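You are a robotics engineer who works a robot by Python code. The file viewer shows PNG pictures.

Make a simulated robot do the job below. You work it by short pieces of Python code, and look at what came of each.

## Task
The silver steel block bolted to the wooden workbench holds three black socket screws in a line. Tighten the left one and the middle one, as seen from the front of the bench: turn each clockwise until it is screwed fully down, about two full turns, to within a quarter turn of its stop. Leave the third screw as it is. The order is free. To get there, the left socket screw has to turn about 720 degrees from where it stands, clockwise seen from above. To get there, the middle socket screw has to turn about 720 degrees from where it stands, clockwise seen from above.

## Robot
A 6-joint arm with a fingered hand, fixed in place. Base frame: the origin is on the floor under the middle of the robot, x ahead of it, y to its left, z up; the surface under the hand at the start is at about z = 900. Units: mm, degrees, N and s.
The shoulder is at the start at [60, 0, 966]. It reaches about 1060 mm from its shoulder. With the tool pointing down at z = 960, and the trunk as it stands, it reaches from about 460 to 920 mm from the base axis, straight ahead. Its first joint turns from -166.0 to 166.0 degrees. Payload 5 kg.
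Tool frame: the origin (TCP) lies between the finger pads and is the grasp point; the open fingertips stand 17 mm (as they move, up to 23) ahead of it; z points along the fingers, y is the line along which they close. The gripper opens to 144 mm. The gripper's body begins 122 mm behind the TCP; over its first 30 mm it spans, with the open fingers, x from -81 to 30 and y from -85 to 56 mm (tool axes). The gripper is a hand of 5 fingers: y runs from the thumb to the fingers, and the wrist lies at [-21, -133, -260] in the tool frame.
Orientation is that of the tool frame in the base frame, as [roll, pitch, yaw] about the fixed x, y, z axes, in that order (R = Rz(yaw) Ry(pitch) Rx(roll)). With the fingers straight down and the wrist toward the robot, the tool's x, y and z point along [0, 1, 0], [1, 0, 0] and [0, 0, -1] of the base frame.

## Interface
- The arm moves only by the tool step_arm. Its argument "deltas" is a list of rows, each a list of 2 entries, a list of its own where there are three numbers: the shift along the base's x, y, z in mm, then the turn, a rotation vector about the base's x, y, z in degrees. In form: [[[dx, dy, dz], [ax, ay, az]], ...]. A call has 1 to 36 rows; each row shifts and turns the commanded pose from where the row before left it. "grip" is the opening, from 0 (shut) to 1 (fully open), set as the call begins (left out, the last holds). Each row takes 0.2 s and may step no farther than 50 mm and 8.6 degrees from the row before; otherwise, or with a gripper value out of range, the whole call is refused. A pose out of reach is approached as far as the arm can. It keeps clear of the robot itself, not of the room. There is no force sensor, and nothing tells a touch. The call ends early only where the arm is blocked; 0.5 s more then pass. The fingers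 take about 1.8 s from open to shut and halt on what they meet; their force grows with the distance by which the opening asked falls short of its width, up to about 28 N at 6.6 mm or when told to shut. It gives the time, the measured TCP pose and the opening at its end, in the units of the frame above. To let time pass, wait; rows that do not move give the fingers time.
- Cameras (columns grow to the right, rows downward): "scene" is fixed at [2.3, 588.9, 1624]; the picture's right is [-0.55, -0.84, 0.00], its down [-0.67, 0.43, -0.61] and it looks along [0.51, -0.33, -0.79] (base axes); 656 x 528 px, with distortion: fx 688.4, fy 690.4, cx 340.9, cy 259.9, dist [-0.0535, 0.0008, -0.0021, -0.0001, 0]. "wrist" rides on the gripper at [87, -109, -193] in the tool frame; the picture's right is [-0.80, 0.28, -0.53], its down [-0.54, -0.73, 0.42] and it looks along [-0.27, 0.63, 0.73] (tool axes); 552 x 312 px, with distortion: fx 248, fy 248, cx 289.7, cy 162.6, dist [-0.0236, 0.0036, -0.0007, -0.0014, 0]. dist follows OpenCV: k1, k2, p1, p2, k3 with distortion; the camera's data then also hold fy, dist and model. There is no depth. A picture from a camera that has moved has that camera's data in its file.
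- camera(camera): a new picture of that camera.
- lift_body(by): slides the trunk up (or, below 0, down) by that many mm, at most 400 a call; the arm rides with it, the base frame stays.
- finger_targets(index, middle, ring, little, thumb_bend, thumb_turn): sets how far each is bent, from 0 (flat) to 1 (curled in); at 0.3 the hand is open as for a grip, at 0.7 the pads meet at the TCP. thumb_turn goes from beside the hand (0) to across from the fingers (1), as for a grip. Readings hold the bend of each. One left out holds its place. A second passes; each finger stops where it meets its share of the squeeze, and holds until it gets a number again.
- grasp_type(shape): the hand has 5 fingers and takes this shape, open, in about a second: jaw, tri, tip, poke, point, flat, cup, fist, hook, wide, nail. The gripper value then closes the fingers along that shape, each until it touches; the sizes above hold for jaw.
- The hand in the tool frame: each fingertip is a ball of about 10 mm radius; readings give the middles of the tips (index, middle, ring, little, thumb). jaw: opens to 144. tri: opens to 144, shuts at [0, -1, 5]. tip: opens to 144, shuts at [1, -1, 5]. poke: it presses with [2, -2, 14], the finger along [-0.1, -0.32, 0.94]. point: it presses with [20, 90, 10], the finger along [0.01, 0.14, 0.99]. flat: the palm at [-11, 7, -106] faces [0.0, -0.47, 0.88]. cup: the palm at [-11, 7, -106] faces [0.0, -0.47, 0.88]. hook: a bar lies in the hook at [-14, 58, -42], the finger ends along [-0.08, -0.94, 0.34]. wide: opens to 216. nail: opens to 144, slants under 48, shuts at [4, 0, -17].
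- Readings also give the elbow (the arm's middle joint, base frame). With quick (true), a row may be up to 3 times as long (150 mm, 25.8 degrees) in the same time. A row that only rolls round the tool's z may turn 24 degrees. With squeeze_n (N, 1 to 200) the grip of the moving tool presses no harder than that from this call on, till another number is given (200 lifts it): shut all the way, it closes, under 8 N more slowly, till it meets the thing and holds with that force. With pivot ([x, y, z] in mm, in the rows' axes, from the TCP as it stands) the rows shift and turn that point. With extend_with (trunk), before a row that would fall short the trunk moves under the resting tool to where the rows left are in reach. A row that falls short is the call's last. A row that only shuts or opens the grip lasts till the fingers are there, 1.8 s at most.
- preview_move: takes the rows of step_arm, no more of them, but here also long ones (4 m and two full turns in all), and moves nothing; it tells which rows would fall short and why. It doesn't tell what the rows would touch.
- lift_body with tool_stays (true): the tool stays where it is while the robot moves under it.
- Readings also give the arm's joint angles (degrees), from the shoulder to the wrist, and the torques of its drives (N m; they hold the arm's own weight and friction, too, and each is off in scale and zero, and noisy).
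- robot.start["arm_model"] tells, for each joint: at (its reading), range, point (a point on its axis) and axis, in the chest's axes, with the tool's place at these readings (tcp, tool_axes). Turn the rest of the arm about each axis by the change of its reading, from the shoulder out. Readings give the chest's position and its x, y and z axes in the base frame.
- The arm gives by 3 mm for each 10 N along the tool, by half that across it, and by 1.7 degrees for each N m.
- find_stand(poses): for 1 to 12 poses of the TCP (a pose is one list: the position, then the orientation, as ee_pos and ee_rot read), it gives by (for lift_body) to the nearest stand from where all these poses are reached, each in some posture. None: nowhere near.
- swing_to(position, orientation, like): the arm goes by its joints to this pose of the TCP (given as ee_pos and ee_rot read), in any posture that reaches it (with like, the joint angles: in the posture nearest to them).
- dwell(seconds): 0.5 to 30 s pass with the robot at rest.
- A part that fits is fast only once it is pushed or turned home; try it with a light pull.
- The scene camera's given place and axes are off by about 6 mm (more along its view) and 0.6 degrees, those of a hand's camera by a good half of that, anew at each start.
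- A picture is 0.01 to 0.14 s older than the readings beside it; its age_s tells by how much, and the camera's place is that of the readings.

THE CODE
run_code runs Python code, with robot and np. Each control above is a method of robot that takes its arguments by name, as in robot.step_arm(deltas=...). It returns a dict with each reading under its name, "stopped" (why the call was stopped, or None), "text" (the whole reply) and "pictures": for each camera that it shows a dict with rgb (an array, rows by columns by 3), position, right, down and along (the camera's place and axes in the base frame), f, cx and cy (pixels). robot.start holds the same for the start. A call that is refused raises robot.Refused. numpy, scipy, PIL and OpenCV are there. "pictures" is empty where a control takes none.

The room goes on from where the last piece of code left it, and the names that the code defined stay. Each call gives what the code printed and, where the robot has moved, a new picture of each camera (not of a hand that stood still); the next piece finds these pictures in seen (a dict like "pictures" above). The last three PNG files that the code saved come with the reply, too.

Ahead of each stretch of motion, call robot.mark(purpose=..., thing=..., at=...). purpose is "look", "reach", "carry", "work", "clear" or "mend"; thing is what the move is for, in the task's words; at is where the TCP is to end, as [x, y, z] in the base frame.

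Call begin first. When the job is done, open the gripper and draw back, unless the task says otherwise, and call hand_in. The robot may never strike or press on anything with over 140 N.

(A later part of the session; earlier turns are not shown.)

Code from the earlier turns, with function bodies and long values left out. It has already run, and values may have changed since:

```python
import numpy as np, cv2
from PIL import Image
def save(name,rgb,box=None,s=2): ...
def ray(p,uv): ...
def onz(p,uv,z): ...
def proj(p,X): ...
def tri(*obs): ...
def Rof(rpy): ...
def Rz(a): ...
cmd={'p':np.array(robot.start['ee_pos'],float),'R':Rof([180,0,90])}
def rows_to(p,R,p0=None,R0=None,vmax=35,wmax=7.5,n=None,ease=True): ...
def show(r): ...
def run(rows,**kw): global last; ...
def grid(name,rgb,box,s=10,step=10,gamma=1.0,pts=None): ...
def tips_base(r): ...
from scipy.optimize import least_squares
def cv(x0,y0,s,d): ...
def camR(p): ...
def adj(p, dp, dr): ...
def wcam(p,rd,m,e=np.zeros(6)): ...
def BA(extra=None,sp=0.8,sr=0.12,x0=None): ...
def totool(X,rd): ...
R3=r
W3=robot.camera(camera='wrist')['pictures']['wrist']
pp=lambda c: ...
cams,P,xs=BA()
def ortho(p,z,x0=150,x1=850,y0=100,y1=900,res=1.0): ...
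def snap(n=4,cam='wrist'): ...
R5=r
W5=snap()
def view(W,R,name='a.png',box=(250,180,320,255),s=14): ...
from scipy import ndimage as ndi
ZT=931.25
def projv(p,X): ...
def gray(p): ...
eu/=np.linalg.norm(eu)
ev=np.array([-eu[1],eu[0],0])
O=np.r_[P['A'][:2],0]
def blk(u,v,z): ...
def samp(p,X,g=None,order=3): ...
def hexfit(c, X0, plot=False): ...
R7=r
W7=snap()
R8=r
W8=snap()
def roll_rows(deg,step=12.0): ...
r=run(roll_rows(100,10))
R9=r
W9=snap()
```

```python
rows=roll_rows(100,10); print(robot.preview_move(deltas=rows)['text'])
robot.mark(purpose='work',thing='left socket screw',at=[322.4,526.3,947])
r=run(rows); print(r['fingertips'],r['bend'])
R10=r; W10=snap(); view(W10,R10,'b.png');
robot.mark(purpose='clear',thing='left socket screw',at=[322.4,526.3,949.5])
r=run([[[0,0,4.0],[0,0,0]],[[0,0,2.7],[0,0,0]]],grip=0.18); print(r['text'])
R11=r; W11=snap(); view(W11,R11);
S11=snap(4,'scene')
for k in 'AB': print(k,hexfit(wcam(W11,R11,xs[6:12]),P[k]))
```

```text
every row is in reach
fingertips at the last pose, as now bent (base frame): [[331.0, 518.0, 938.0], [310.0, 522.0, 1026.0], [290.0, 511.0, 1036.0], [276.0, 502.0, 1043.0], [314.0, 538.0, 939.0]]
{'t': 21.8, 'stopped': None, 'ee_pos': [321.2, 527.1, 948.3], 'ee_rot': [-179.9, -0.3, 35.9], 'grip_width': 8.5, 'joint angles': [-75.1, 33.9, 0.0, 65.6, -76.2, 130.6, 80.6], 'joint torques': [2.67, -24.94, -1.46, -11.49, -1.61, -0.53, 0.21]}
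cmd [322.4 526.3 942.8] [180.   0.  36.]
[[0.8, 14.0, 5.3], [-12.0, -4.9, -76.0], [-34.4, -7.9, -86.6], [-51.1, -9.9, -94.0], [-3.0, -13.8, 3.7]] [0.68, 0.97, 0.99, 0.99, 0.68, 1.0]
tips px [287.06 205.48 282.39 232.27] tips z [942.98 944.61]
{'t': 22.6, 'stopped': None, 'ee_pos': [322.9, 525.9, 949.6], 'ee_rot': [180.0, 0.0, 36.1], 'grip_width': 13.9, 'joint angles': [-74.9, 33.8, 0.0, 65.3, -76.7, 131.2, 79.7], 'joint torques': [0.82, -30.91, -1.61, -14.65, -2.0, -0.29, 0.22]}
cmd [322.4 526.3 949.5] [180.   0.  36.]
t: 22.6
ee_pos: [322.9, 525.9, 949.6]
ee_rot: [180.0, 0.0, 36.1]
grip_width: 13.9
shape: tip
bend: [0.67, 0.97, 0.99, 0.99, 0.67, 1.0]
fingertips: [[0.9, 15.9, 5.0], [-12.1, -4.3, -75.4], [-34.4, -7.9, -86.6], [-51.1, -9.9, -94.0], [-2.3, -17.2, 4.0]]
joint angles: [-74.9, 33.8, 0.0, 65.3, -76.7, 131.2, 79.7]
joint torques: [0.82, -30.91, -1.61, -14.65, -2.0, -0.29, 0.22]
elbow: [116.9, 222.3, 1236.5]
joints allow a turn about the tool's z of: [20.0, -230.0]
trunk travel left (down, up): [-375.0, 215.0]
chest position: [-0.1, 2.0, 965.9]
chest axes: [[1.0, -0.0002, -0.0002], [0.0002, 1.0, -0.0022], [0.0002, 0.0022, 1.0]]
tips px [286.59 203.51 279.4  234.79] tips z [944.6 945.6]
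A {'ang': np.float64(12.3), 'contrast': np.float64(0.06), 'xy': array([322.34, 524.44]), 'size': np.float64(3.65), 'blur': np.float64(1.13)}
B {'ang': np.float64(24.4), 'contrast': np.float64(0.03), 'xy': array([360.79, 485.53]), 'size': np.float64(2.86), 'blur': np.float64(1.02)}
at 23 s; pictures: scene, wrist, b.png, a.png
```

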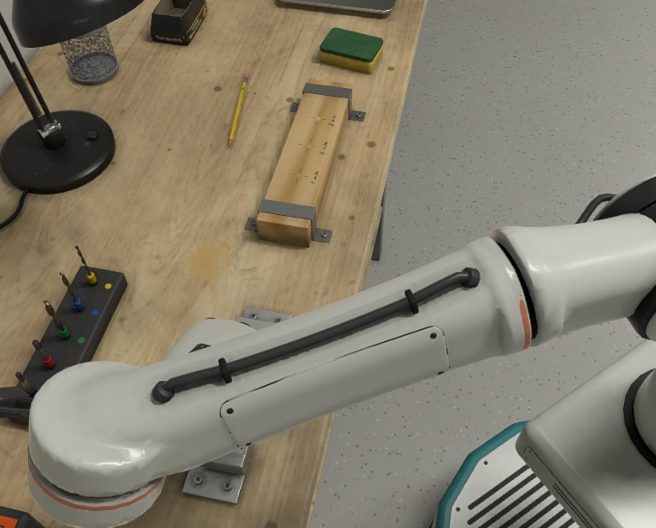

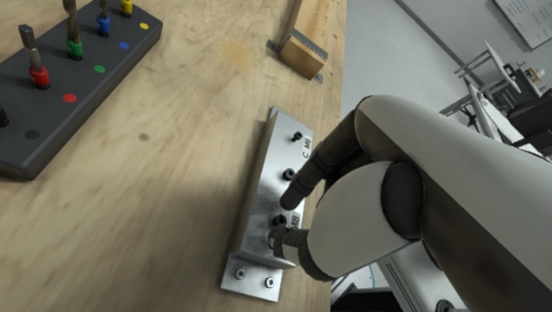

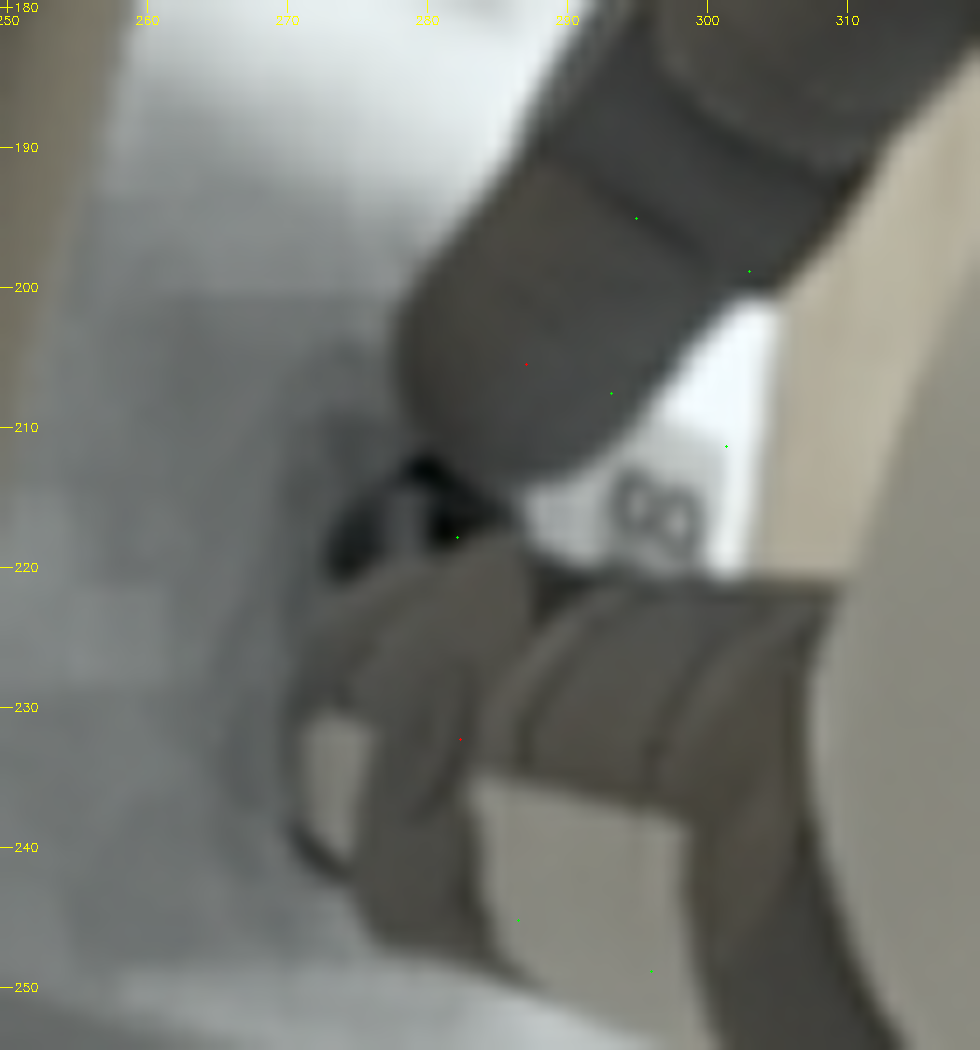

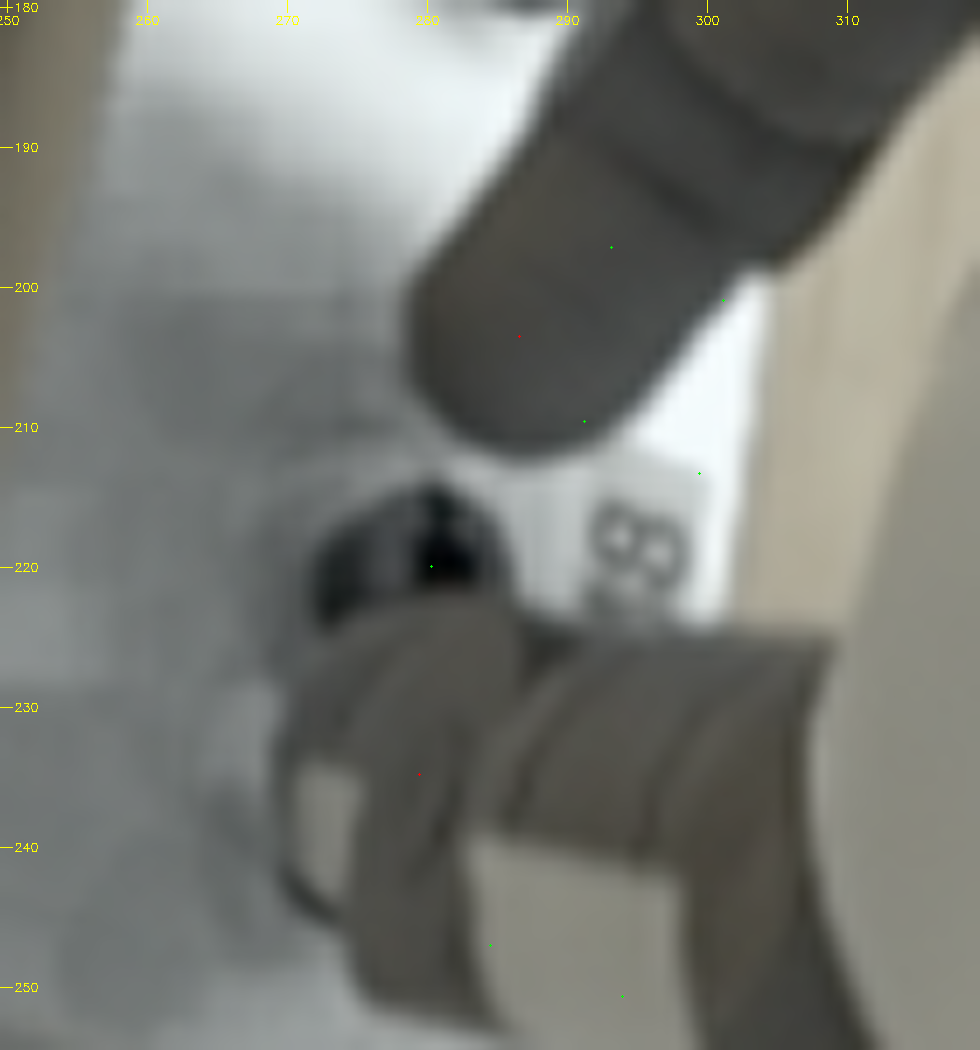

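```python
print(robot.preview_move(deltas=[[[0,0,0],[0,0,0]]])['text'])
W11=snap(); view(W11,R11);
for k in 'AB': print(k,hexfit(wcam(W11,R11,xs[6:12]),P[k]))
```

```text
every row is in reach
fingertips at the last pose, as now bent (base frame): [[335.0, 511.0, 944.0], [310.0, 523.0, 1023.0], [289.0, 512.0, 1034.0], [275.0, 504.0, 1042.0], [308.0, 542.0, 946.0]]
tips px [286.57 203.53 279.39 234.81] tips z [944.6 945.6]
A {'ang': np.float64(59.7), 'contrast': np.float64(0.03), 'xy': array([321.77, 526.1 ]), 'size': np.float64(3.16), 'blur': np.float64(1.02)}
B {'ang': np.float64(24.6), 'contrast': np.float64(0.03), 'xy': array([360.85, 485.66]), 'size': np.float64(2.76), 'blur': np.float64(0.94)}
at 23 s; pictures: scene, wrist, a.png
```

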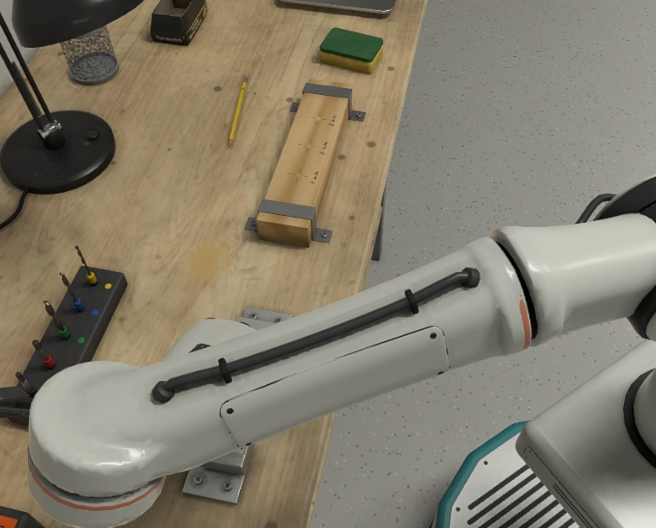

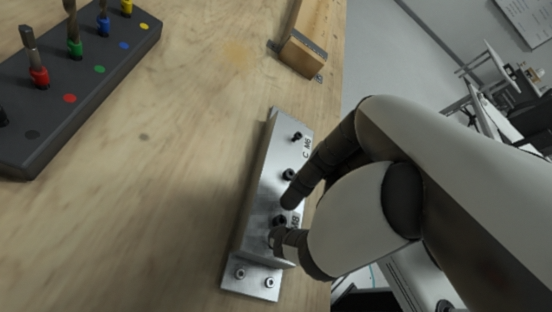

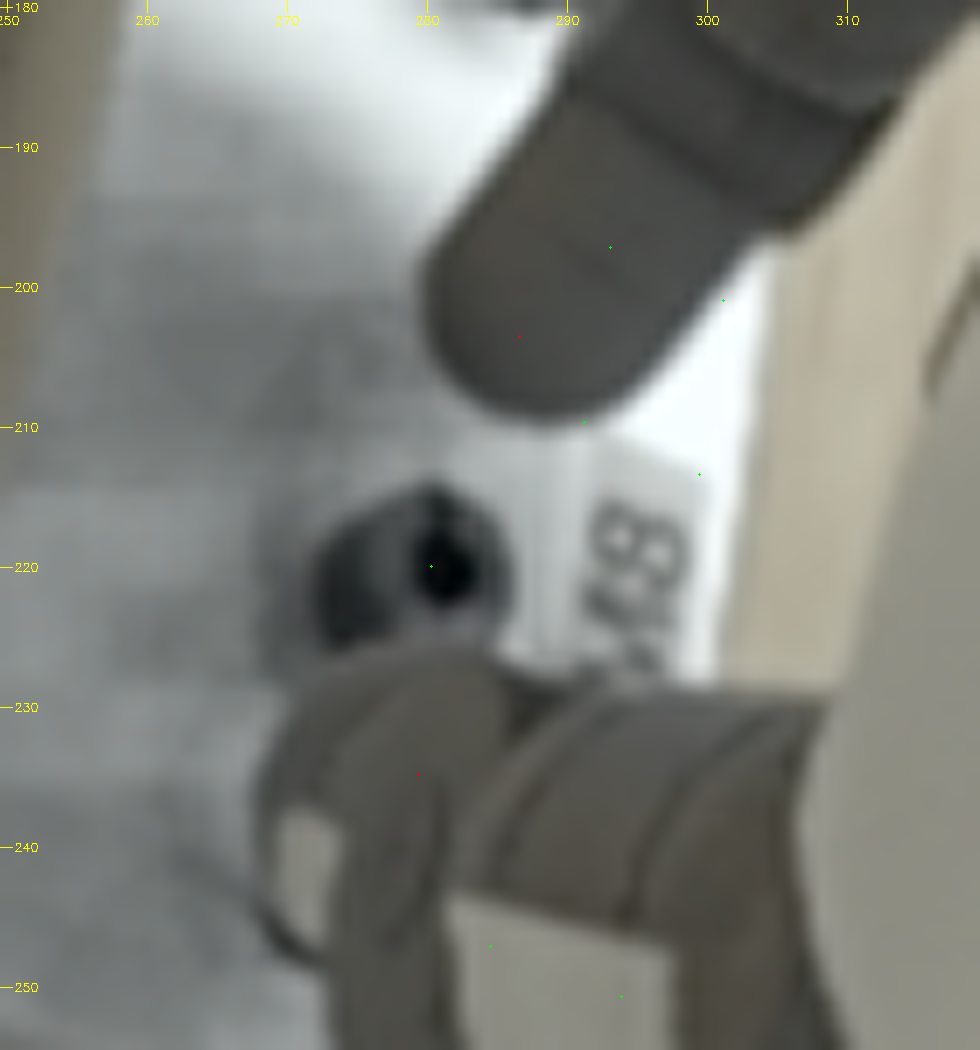

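```python
def back_rows(deg,zend,lift=953.5,xy=None,step=18):
    z0=cmd['p'][2]; up=lift-z0; dn=zend-lift
    mid=deg-25; n=int(np.ceil(mid/step))
    d=np.zeros(2) if xy is None else np.array(xy)-cmd['p'][:2]
    return ([[[0,0,up*.6],[0,0,4.0]],[[0,0,up*.4],[0,0,8.5]]]+[[[0,0,0],[0,0,mid/n]]]*n+
            [[[d[0]/2,d[1]/2,dn*.4],[0,0,8.5]],[[d[0]/2,d[1]/2,dn*.6],[0,0,4.0]]])
robot.mark(purpose='reach',thing='left socket screw',at=[322.4,526.3,947.8])
r=run(back_rows(200,947.8),grip=0.17); print(r['fingertips'],r['bend'])
R12=r; W12=snap(6); view(W12,R12);
for k in 'AB': print(k,hexfit(wcam(W12,R12,xs[6:12]),P[k]))
a=grid(None,W5['rgb'],(262,198,302,238),16,gamma=0.6); b=grid(None,W12['rgb'],(262,198,302,238),16,gamma=0.6)
Image.fromarray(np.hstack([a,b])).save('b.png')
```

```text
{'t': 26.5, 'stopped': None, 'ee_pos': [322.9, 524.8, 948.7], 'ee_rot': [179.9, 0.1, -124.0], 'grip_width': 22.4, 'joint angles': [-50.5, 27.0, 0.0, 76.0, 6.7, 99.6, -133.0], 'joint torques': [0.98, -29.11, -1.85, -15.12, 2.22, 1.06, 0.16]}
cmd [322.4 526.3 947.8] [-180.    0. -124.]
[[1.3, 21.6, 6.2], [-12.2, -4.5, -67.2], [-34.1, -10.5, -79.1], [-51.7, -12.0, -88.5], [0.0, -24.7, 4.2]] [0.63, 0.93, 0.95, 0.96, 0.64, 1.0]
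tips px [288.3  199.45 275.66 241.93] tips z [942.54 944.46]
A {'ang': np.float64(54.7), 'contrast': np.float64(0.08), 'xy': array([321.56, 525.96]), 'size': np.float64(2.9), 'blur': np.float64(0.52)}
B {'ang': np.float64(21.5), 'contrast': np.float64(0.36), 'xy': array([360.52, 487.73]), 'size': np.float64(2.95), 'blur': np.float64(0.56)}
at 27 s; pictures: scene, wrist, a.png, b.png
```

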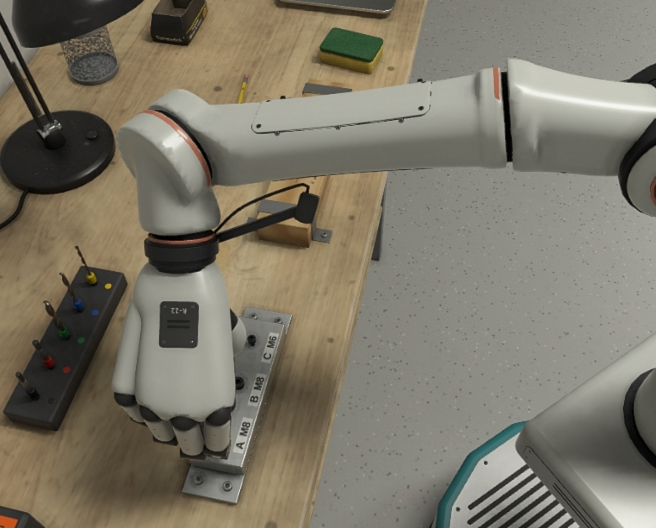

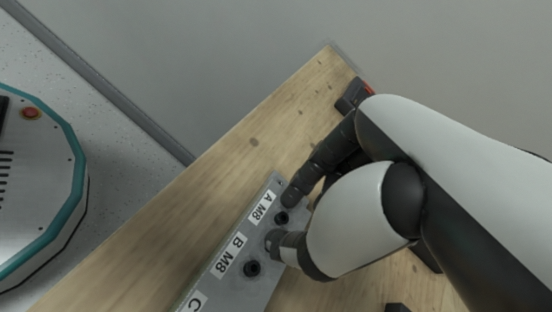

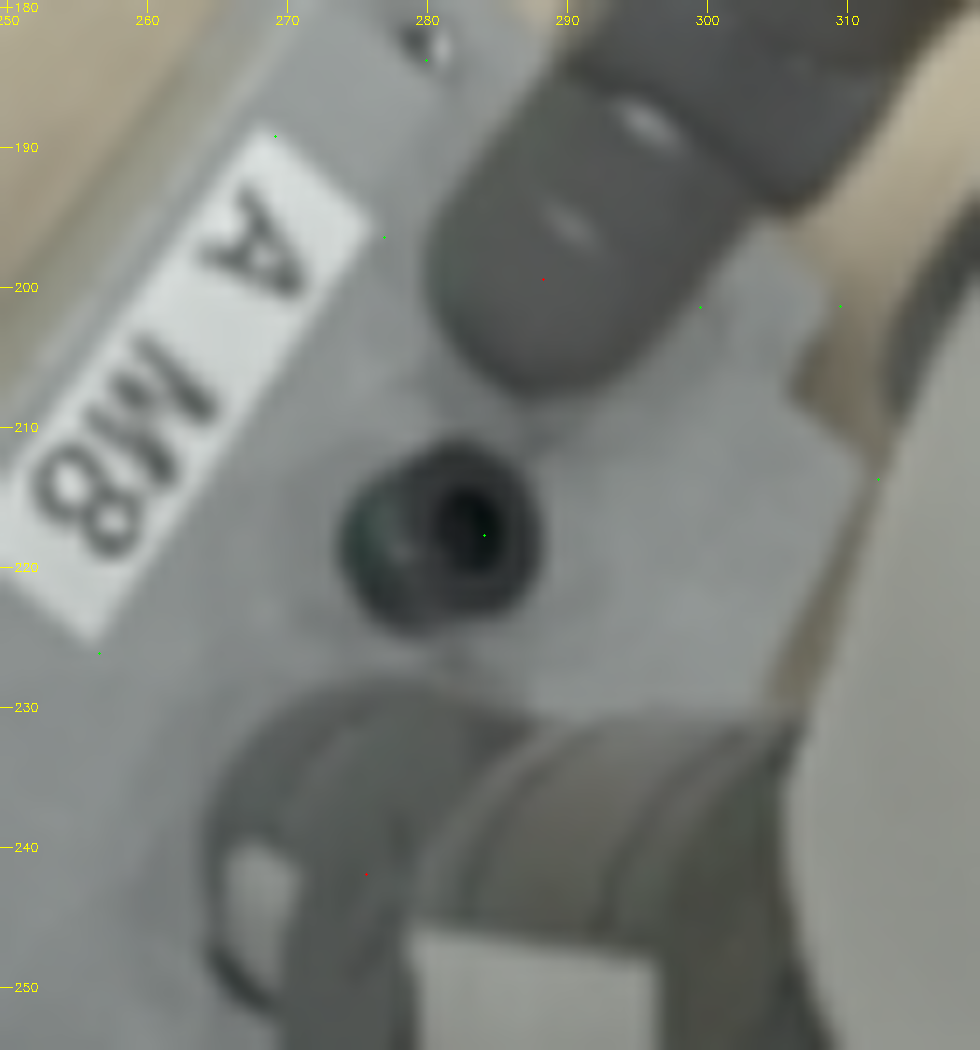

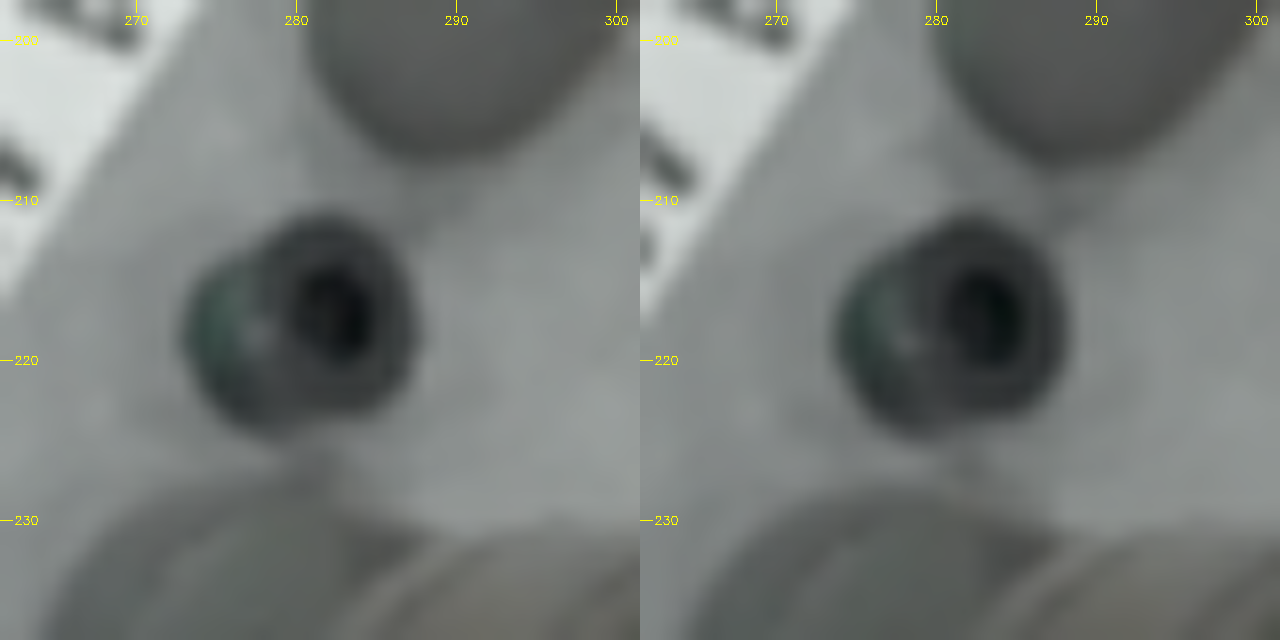

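```python
def lab_grid(k,pad=1.5):
    c=np.array([P[k+s] for s in ('FL','BL','BR','FR')]); uv=np.c_[(c-O)@eu,(c-O)@ev]
    lo=uv.min(0)-pad; hi=uv.max(0)+pad
    u,v=np.meshgrid(np.arange(lo[0],hi[0],.6),np.arange(lo[1],hi[1],.6)); return blk(u.ravel(),v.ravel(),ZT)
LG={k:lab_grid(k) for k in 'abc'}
def smooth(p,s=0.6): return ndi.gaussian_filter(gray(p),s)
def patchres(val,ref,X):
    x=X-X.mean(0); A_=np.c_[ref,np.ones(len(ref)),x[:,0],x[:,1]]
    return val-A_@np.linalg.lstsq(A_,val,rcond=None)[0]
def refine(c,cref,patches):
    g=smooth(c); gr=smooth(cref); refs=[]
    for X in patches:
        u,v=projv(c,X); u2,v2=projv(cref,X); H,Wd=g.shape
        ok=(v<H-3)&(v2<H-3)&(u>2)&(u2>2); X=X[ok]
        if len(X)>50: refs.append((X,samp(cref,X,gr)))
    piv=np.mean([X.mean(0) for X,_ in refs],0)
    def mk(t): return adj(c,t[:3]+np.cross(np.radians(t[3:]),c['position']-piv),t[3:])
    def f(t): return np.concatenate([patchres(samp(mk(t),X,g),ref,X)/6 for X,ref in refs]+[t[:3]/1.5,t[3:]/0.15])
    s=least_squares(f,np.zeros(6),x_scale=[1,1,1,.2,.2,.2],diff_step=None,jac='3-point')
    return mk(s.x),s.x,np.sqrt(np.mean(s.fun**2))*6
def headshift(c,cref,X0,rad=8.0,rin=0):
    # vertical shift (mm) of the head that best explains the picture; also the free 2D shift
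    g=smooth(c); gr=smooth(cref)
    a,b=np.meshgrid(np.arange(-9,9,.4),np.arange(-9,9,.4)); rr=np.hypot(a,b); m=(rr<rad)&(rr>=rin)
    X=X0+np.c_[a[m],b[m],0*a[m]]; ref=samp(cref,X,gr)
    s=least_squares(lambda t:patchres(samp(c,X+[t[0],t[1],0],g),ref,X),[0.01,0.01],jac='3-point')
    d=(c['position']-X0); h=d[:2]/d[2]    # a drop of 1 mm shows as a shift of h
    return round(float(s.x@h/(h@h)),2),round(float((s.x[0]*h[1]-s.x[1]*h[0])/np.linalg.norm(h)),2)
W5c=wcam(W5,R5,xs[6:12])
W5c,t,e=refine(W5c,cams['W3'],list(LG.values())); print(t,e)
def measure(W,R,ref=None):
    ref=W5c if ref is None else ref
    c,t,e=refine(wcam(W,R,xs[6:12]),ref,list(LG.values())); print('align',t,round(e,2))
    for k in 'AB':
        h=hexfit(c,P[k]); print(k,'drop,side: whole',headshift(c,ref,P[k]),'socket',headshift(c,ref,P[k],4.6),'rim',headshift(c,ref,P[k],8,4.6),'hex',h['ang'],h['contrast'],h['xy'])
    return c
measure(W5,R5); measure(W3,R3); W12c=measure(W12,R12);
```

```text
[-0.21  0.09  0.22 -0.03  0.12  0.01] 4.140309742662781
align [-0.21  0.08  0.23  0.01  0.07  0.01] 0.06
A drop,side: whole (-0.02, 0.01) socket (-0.02, 0.01) rim (-0.02, 0.01) hex 13.0 0.16 [322.2  526.76]
B drop,side: whole (-0.01, 0.01) socket (-0.01, 0.01) rim (-0.01, 0.01) hex 21.0 0.2 [361.32 488.66]
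align [-0.04 -0.57 -0.09  0.04 -0.04  0.04] 3.9
A drop,side: whole (0.16, -0.02) socket (0.01, 0.03) rim (-0.34, 0.1) hex 8.6 0.2 [322.09 526.88]
B drop,side: whole (0.3, 0.07) socket (-0.38, -0.08) rim (0.18, 0.13) hex 15.9 0.19 [361.11 488.27]
align [ 0.77  0.84 -0.41  0.1  -0.17  0.  ] 2.13
A drop,side: whole (0.39, 0.03) socket (0.49, -0.04) rim (0.43, 0.01) hex 54.7 0.09 [322.38 526.51]
B drop,side: whole (0.01, 0.01) socket (-0.16, -0.04) rim (-0.03, 0.0) hex 21.5 0.36 [361.27 488.39]
at 27 s; pictures: none, as the robot has not moved
```

```python
Z=[[0,0,0],[0,0,0]]
robot.mark(purpose='reach',thing='left socket screw',at=[322.4,526.3,947])
r=run([Z],grip=9.5/144); print(r['fingertips'],r['bend'])
r=run([[[0,0,-3.0],[0,0,0]],[[0,0,-2.2],[0,0,0]],Z],grip=6.0/144); print(r['fingertips'],r['bend'])
R13=r; W13=snap(2); view(W13,R13);
```

```text
{'t': 27.2, 'stopped': None, 'ee_pos': [322.5, 525.1, 947.4], 'ee_rot': [179.8, -0.1, -124.1], 'grip_width': 12.1, 'joint angles': [-50.5, 27.2, 0.0, 75.8, 6.7, 99.8, -132.9], 'joint torques': [1.9, -28.81, -1.8, -15.03, 1.58, 0.87, 0.09]}
cmd [322.4 526.3 947.8] [-180.    0. -124.]
[[2.0, 12.8, 5.0], [-11.7, -4.7, -68.1], [-35.0, -10.5, -79.6], [-51.7, -10.9, -89.4], [0.5, -12.8, 2.6]] [0.68, 0.94, 0.96, 0.97, 0.66, 1.0]
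{'t': 28.0, 'stopped': None, 'ee_pos': [322.1, 525.1, 947.6], 'ee_rot': [179.7, 0.0, -124.2], 'grip_width': 9.7, 'joint angles': [-50.5, 27.2, 0.0, 75.9, 6.9, 99.6, -132.8], 'joint torques': [0.6, -22.04, -1.52, -11.72, 0.68, -0.06, -0.07]}
cmd [322.4 526.3 942.6] [-180.    0. -124.]
[[0.4, 13.2, 5.8], [-13.3, -5.2, -66.3], [-34.8, -10.2, -78.7], [-51.0, -11.8, -86.9], [0.4, -16.3, 3.1]] [0.67, 0.93, 0.95, 0.96, 0.67, 1.0]
tips px [286.29 207.02 278.29 233.25] tips z [941.87 944.41]
at 28 s; pictures: scene, wrist, a.png
```

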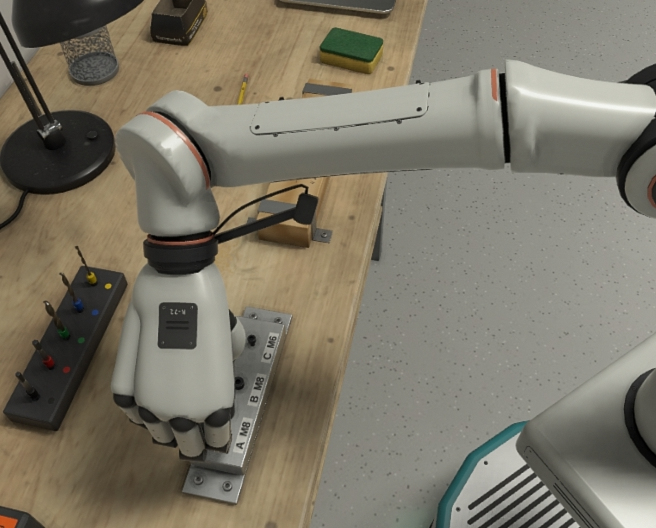

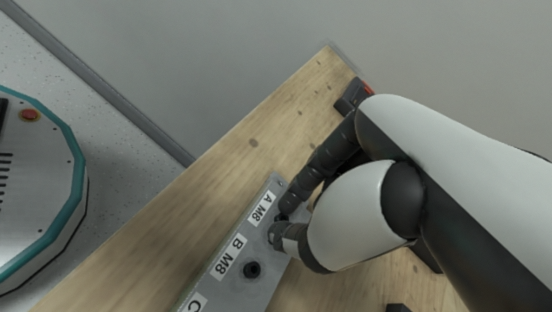

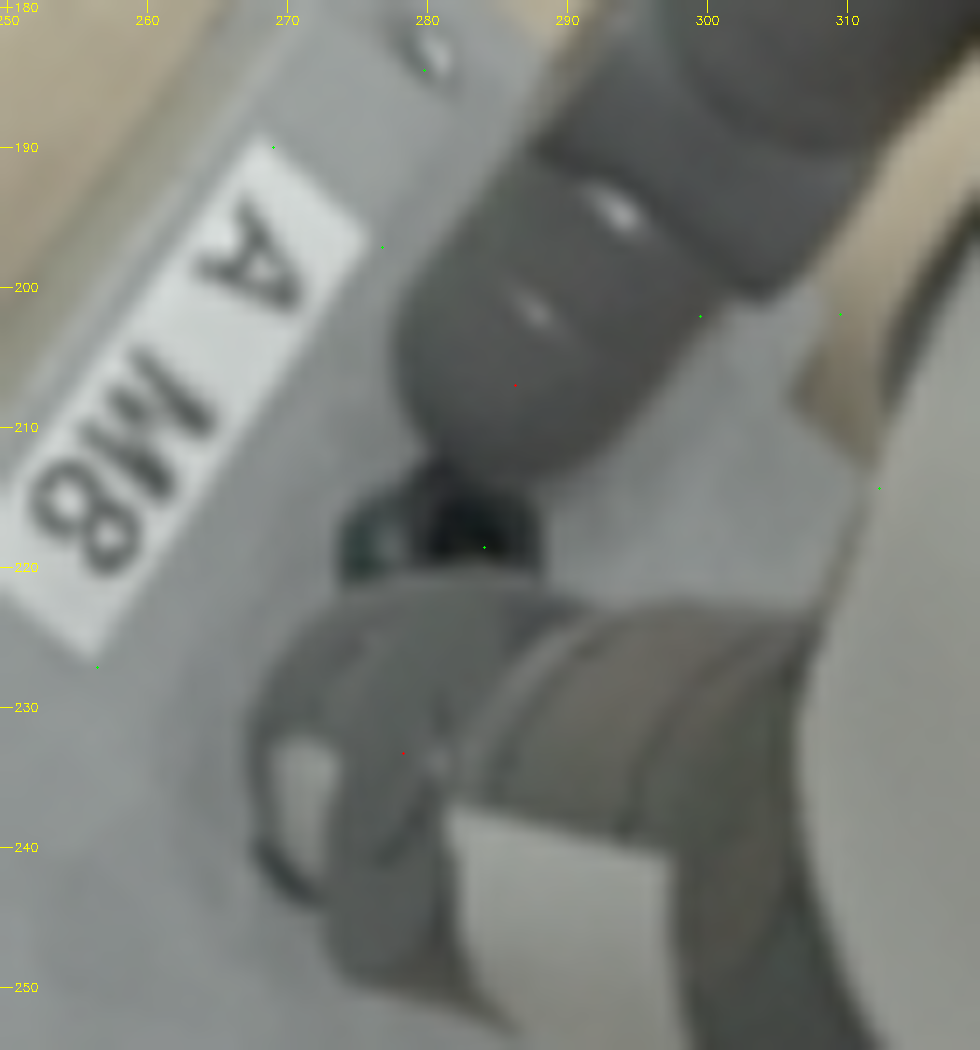

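```python
r=run([Z,Z]); print(r['fingertips'],r['bend'])
R13=r; W13=snap(2); view(W13,R13);
```

```text
{'t': 28.5, 'stopped': None, 'ee_pos': [322.1, 525.1, 947.5], 'ee_rot': [179.8, -0.1, -124.1], 'grip_width': 10.2, 'joint angles': [-50.5, 27.2, 0.0, 75.8, 6.7, 99.6, -132.8], 'joint torques': [0.77, -22.13, -1.81, -11.51, 0.81, -0.08, -0.05]}
cmd [322.4 526.3 942.6] [-180.    0. -124.]
[[0.4, 13.2, 5.8], [-13.3, -5.2, -66.3], [-34.8, -10.2, -78.7], [-51.0, -11.8, -86.9], [0.4, -16.3, 3.1]] [0.67, 0.93, 0.95, 0.96, 0.67, 1.0]
tips px [285.63 207.87 277.62 234.27] tips z [941.75 944.34]
at 29 s; pictures: scene, wrist, a.png
```

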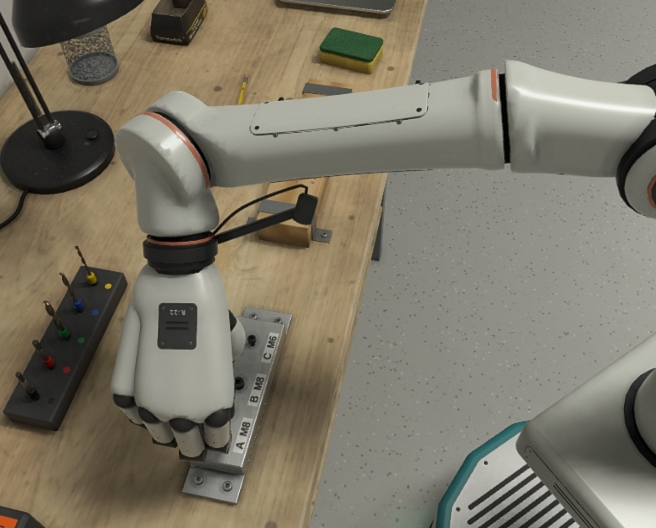

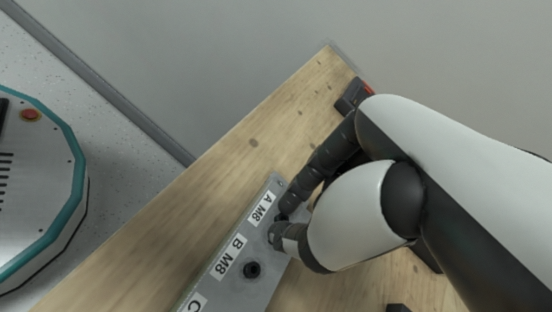

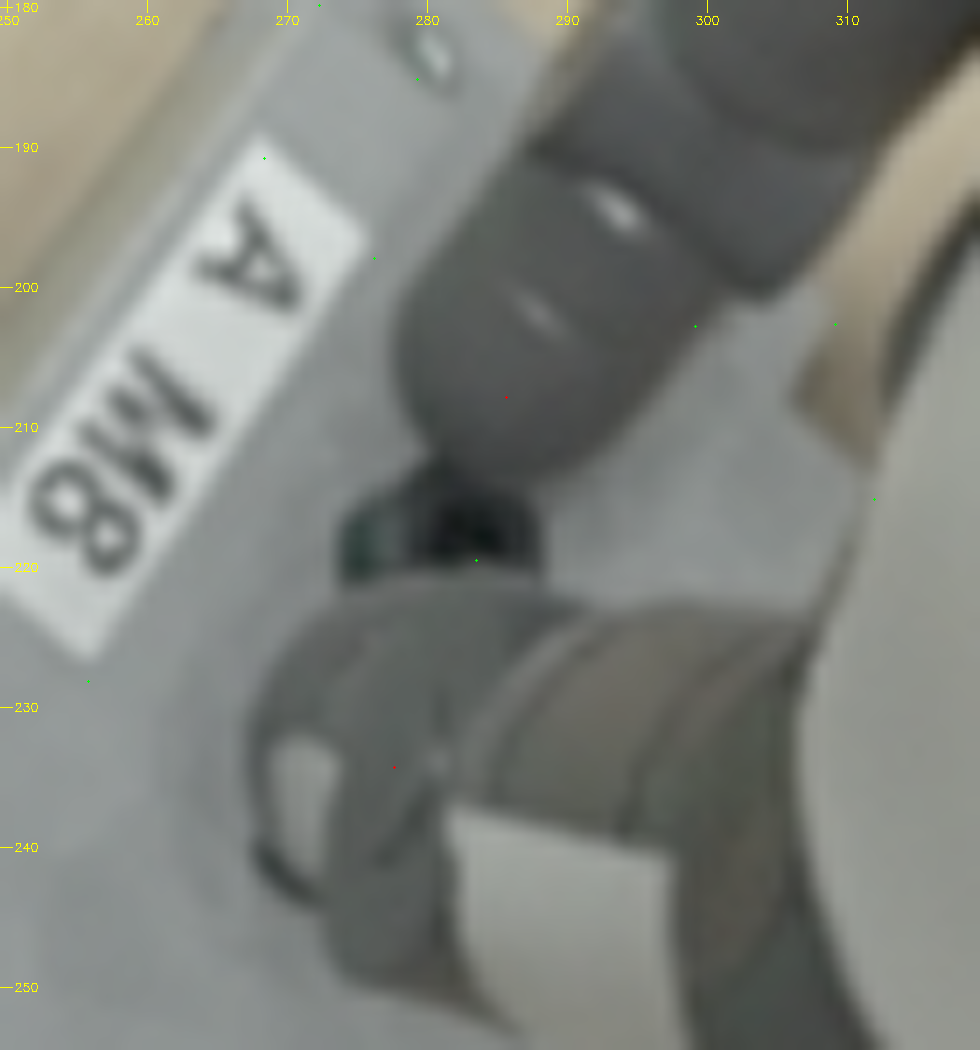

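```python
r=run([Z,Z,Z],grip=2.8/144,squeeze_n=14); print(r['fingertips'],r['bend'])
R13=r; W13=snap(2); view(W13,R13);
```

```text
{'t': 34.1, 'stopped': None, 'ee_pos': [322.5, 524.9, 947.8], 'ee_rot': [179.6, -0.1, -124.2], 'grip_width': 8.8, 'joint angles': [-50.4, 27.3, 0.0, 75.8, 6.8, 99.8, -133.0], 'joint torques': [0.45, -22.11, -1.78, -11.19, 0.87, -0.12, -0.07]}
cmd [322.4 526.3 942.6] [-180.    0. -124.]
[[1.1, 15.1, 5.7], [-13.3, -5.2, -66.3], [-34.8, -10.2, -78.7], [-51.0, -11.8, -86.9], [0.4, -16.3, 3.1]] [0.66, 0.93, 0.95, 0.96, 0.67, 1.0]
tips px [285.4  204.16 277.18 232.34] tips z [942.21 944.59]
at 34 s; pictures: scene, wrist, a.png
```

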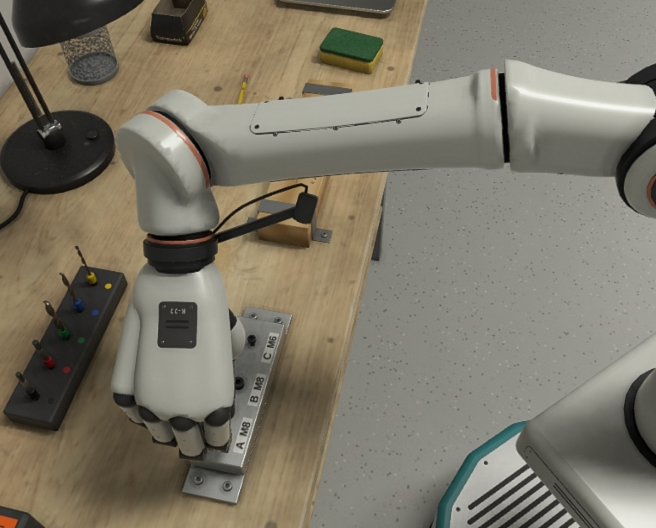

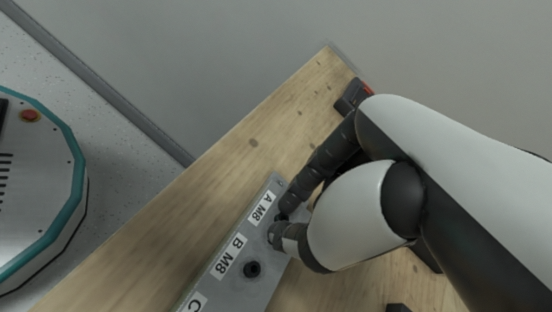

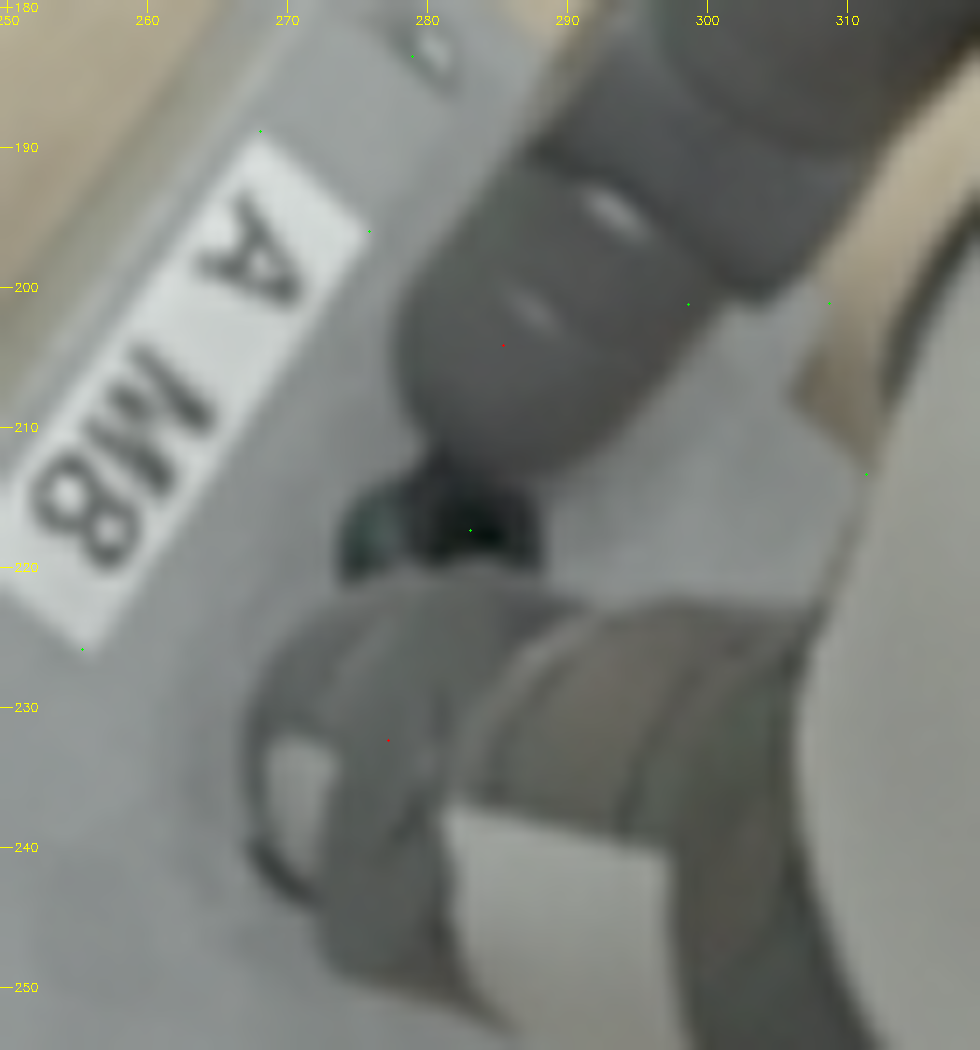

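```python
robot.mark(purpose='work',thing='left socket screw',at=[322.4,526.3,947])
r=run(roll_rows(200,11)); print(r['fingertips'],r['bend'])
R14=r; W14=snap(2); view(W14,R14,'b.png');
```

```text
{'t': 38.6, 'stopped': None, 'ee_pos': [324.0, 528.1, 946.5], 'ee_rot': [179.6, -0.5, 36.0], 'grip_width': 8.7, 'joint angles': [-75.0, 34.1, 0.0, 65.4, -76.7, 130.6, 80.7], 'joint torques': [1.13, -24.59, -1.74, -10.39, -0.35, 0.61, -0.16]}
cmd [322.4 526.3 942.6] [180.   0.  36.]
[[0.8, 14.0, 6.8], [-13.3, -5.2, -66.3], [-34.8, -10.2, -78.7], [-51.0, -11.8, -86.9], [-0.3, -16.3, 3.9]] [0.67, 0.93, 0.95, 0.96, 0.67, 1.0]
tips px [286.6  206.38 279.51 233.63] tips z [939.81 942.48]
at 39 s; pictures: scene, wrist, b.png
```

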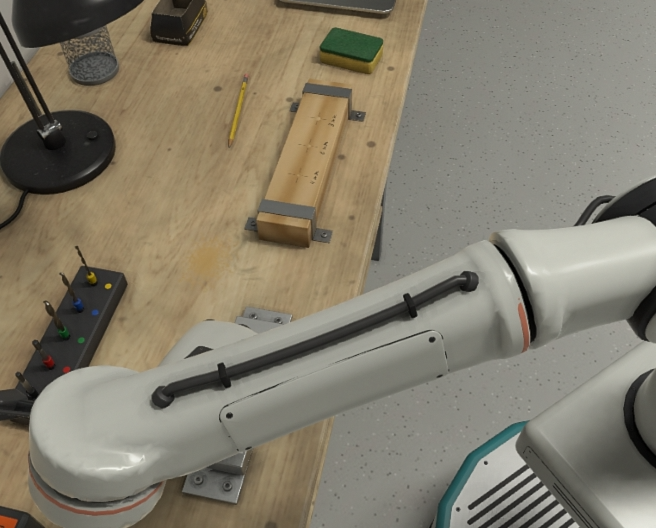

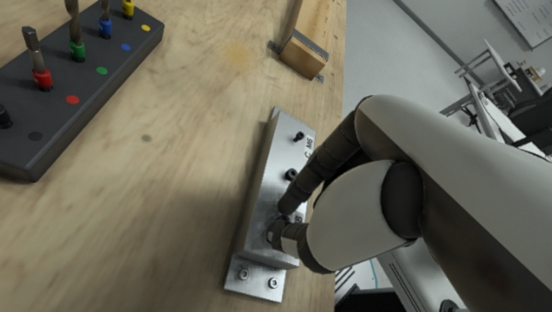

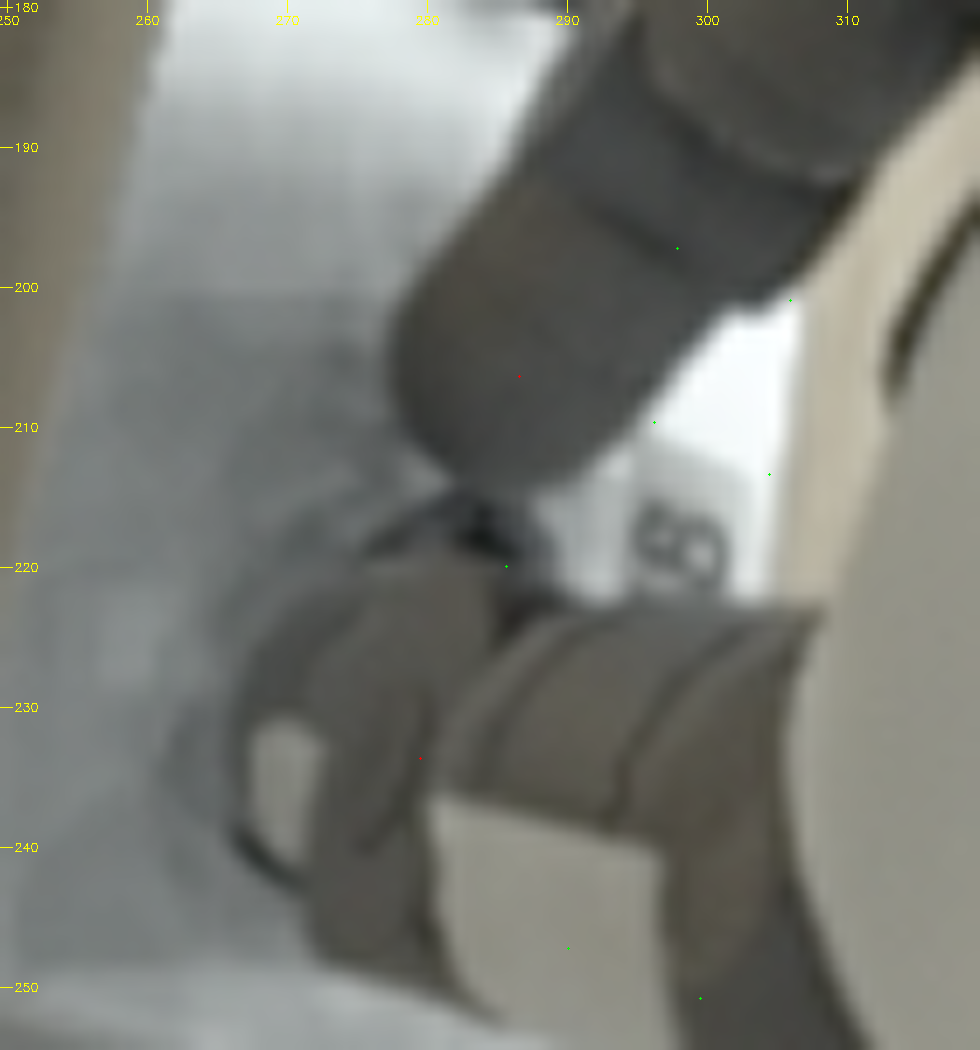

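```python
def release_back(deg,zend,xy=None,lift=954.5,step=18):
    up=lift-cmd['p'][2]; dn=zend-lift; mid=deg-25; n=int(np.ceil(mid/step))
    d=np.zeros(2) if xy is None else np.array(xy)-cmd['p'][:2]
    return ([[[0,0,up*.5],[0,0,0]],[[0,0,up*.4],[0,0,0]],[[0,0,up*.1],[0,0,4.0]],[[0,0,0],[0,0,8.5]]]+[[[0,0,0],[0,0,mid/n]]]*n+
            [[[d[0]/2,d[1]/2,dn*.4],[0,0,8.5]],[[d[0]/2,d[1]/2,dn*.6],[0,0,4.0]]])
robot.mark(purpose='reach',thing='left socket screw',at=[322.4,526.3,947.3])
r=run(release_back(200,947.3),grip=0.17,squeeze_n=200); print(r['fingertips'],r['bend'])
R15=r; W15=snap(6); view(W15,R15); W15c=measure(W15,R15)
def strip(Ws,box=(266,202,298,234),s=14): Image.fromarray(np.hstack([grid(None,w['rgb'],box,s,gamma=0.6) for w in Ws])).save('b.png')
strip([W5,W12,W15])
```

```text
{'t': 42.8, 'stopped': None, 'ee_pos': [322.7, 527.0, 946.7], 'ee_rot': [179.8, 0.1, -124.1], 'grip_width': 23.8, 'joint angles': [-50.5, 27.1, 0.0, 75.9, 6.8, 99.5, -132.8], 'joint torques': [0.85, -28.53, -1.67, -15.0, 2.04, 1.17, 0.15]}
cmd [322.4 526.3 947.3] [-180.    0. -124.]
[[0.5, 22.6, 5.7], [-13.3, -5.2, -66.3], [-34.8, -10.2, -78.7], [-51.0, -11.8, -86.9], [0.2, -23.9, 3.5]] [0.63, 0.93, 0.95, 0.96, 0.63, 1.0]
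tips px [289.54 199.53 276.32 241.39] tips z [941.08 943.12]
align [ 1.27  0.25  0.57 -0.04 -0.18  0.03] 1.5
A drop,side: whole (0.44, -0.04) socket (0.41, 0.03) rim (0.47, -0.05) hex 54.0 0.19 [322.33 526.44]
B drop,side: whole (-0.19, -0.03) socket (0.04, 0.07) rim (-0.27, -0.04) hex 16.7 0.34 [361.25 488.6 ]
at 43 s; pictures: scene, wrist, a.png, b.png
```

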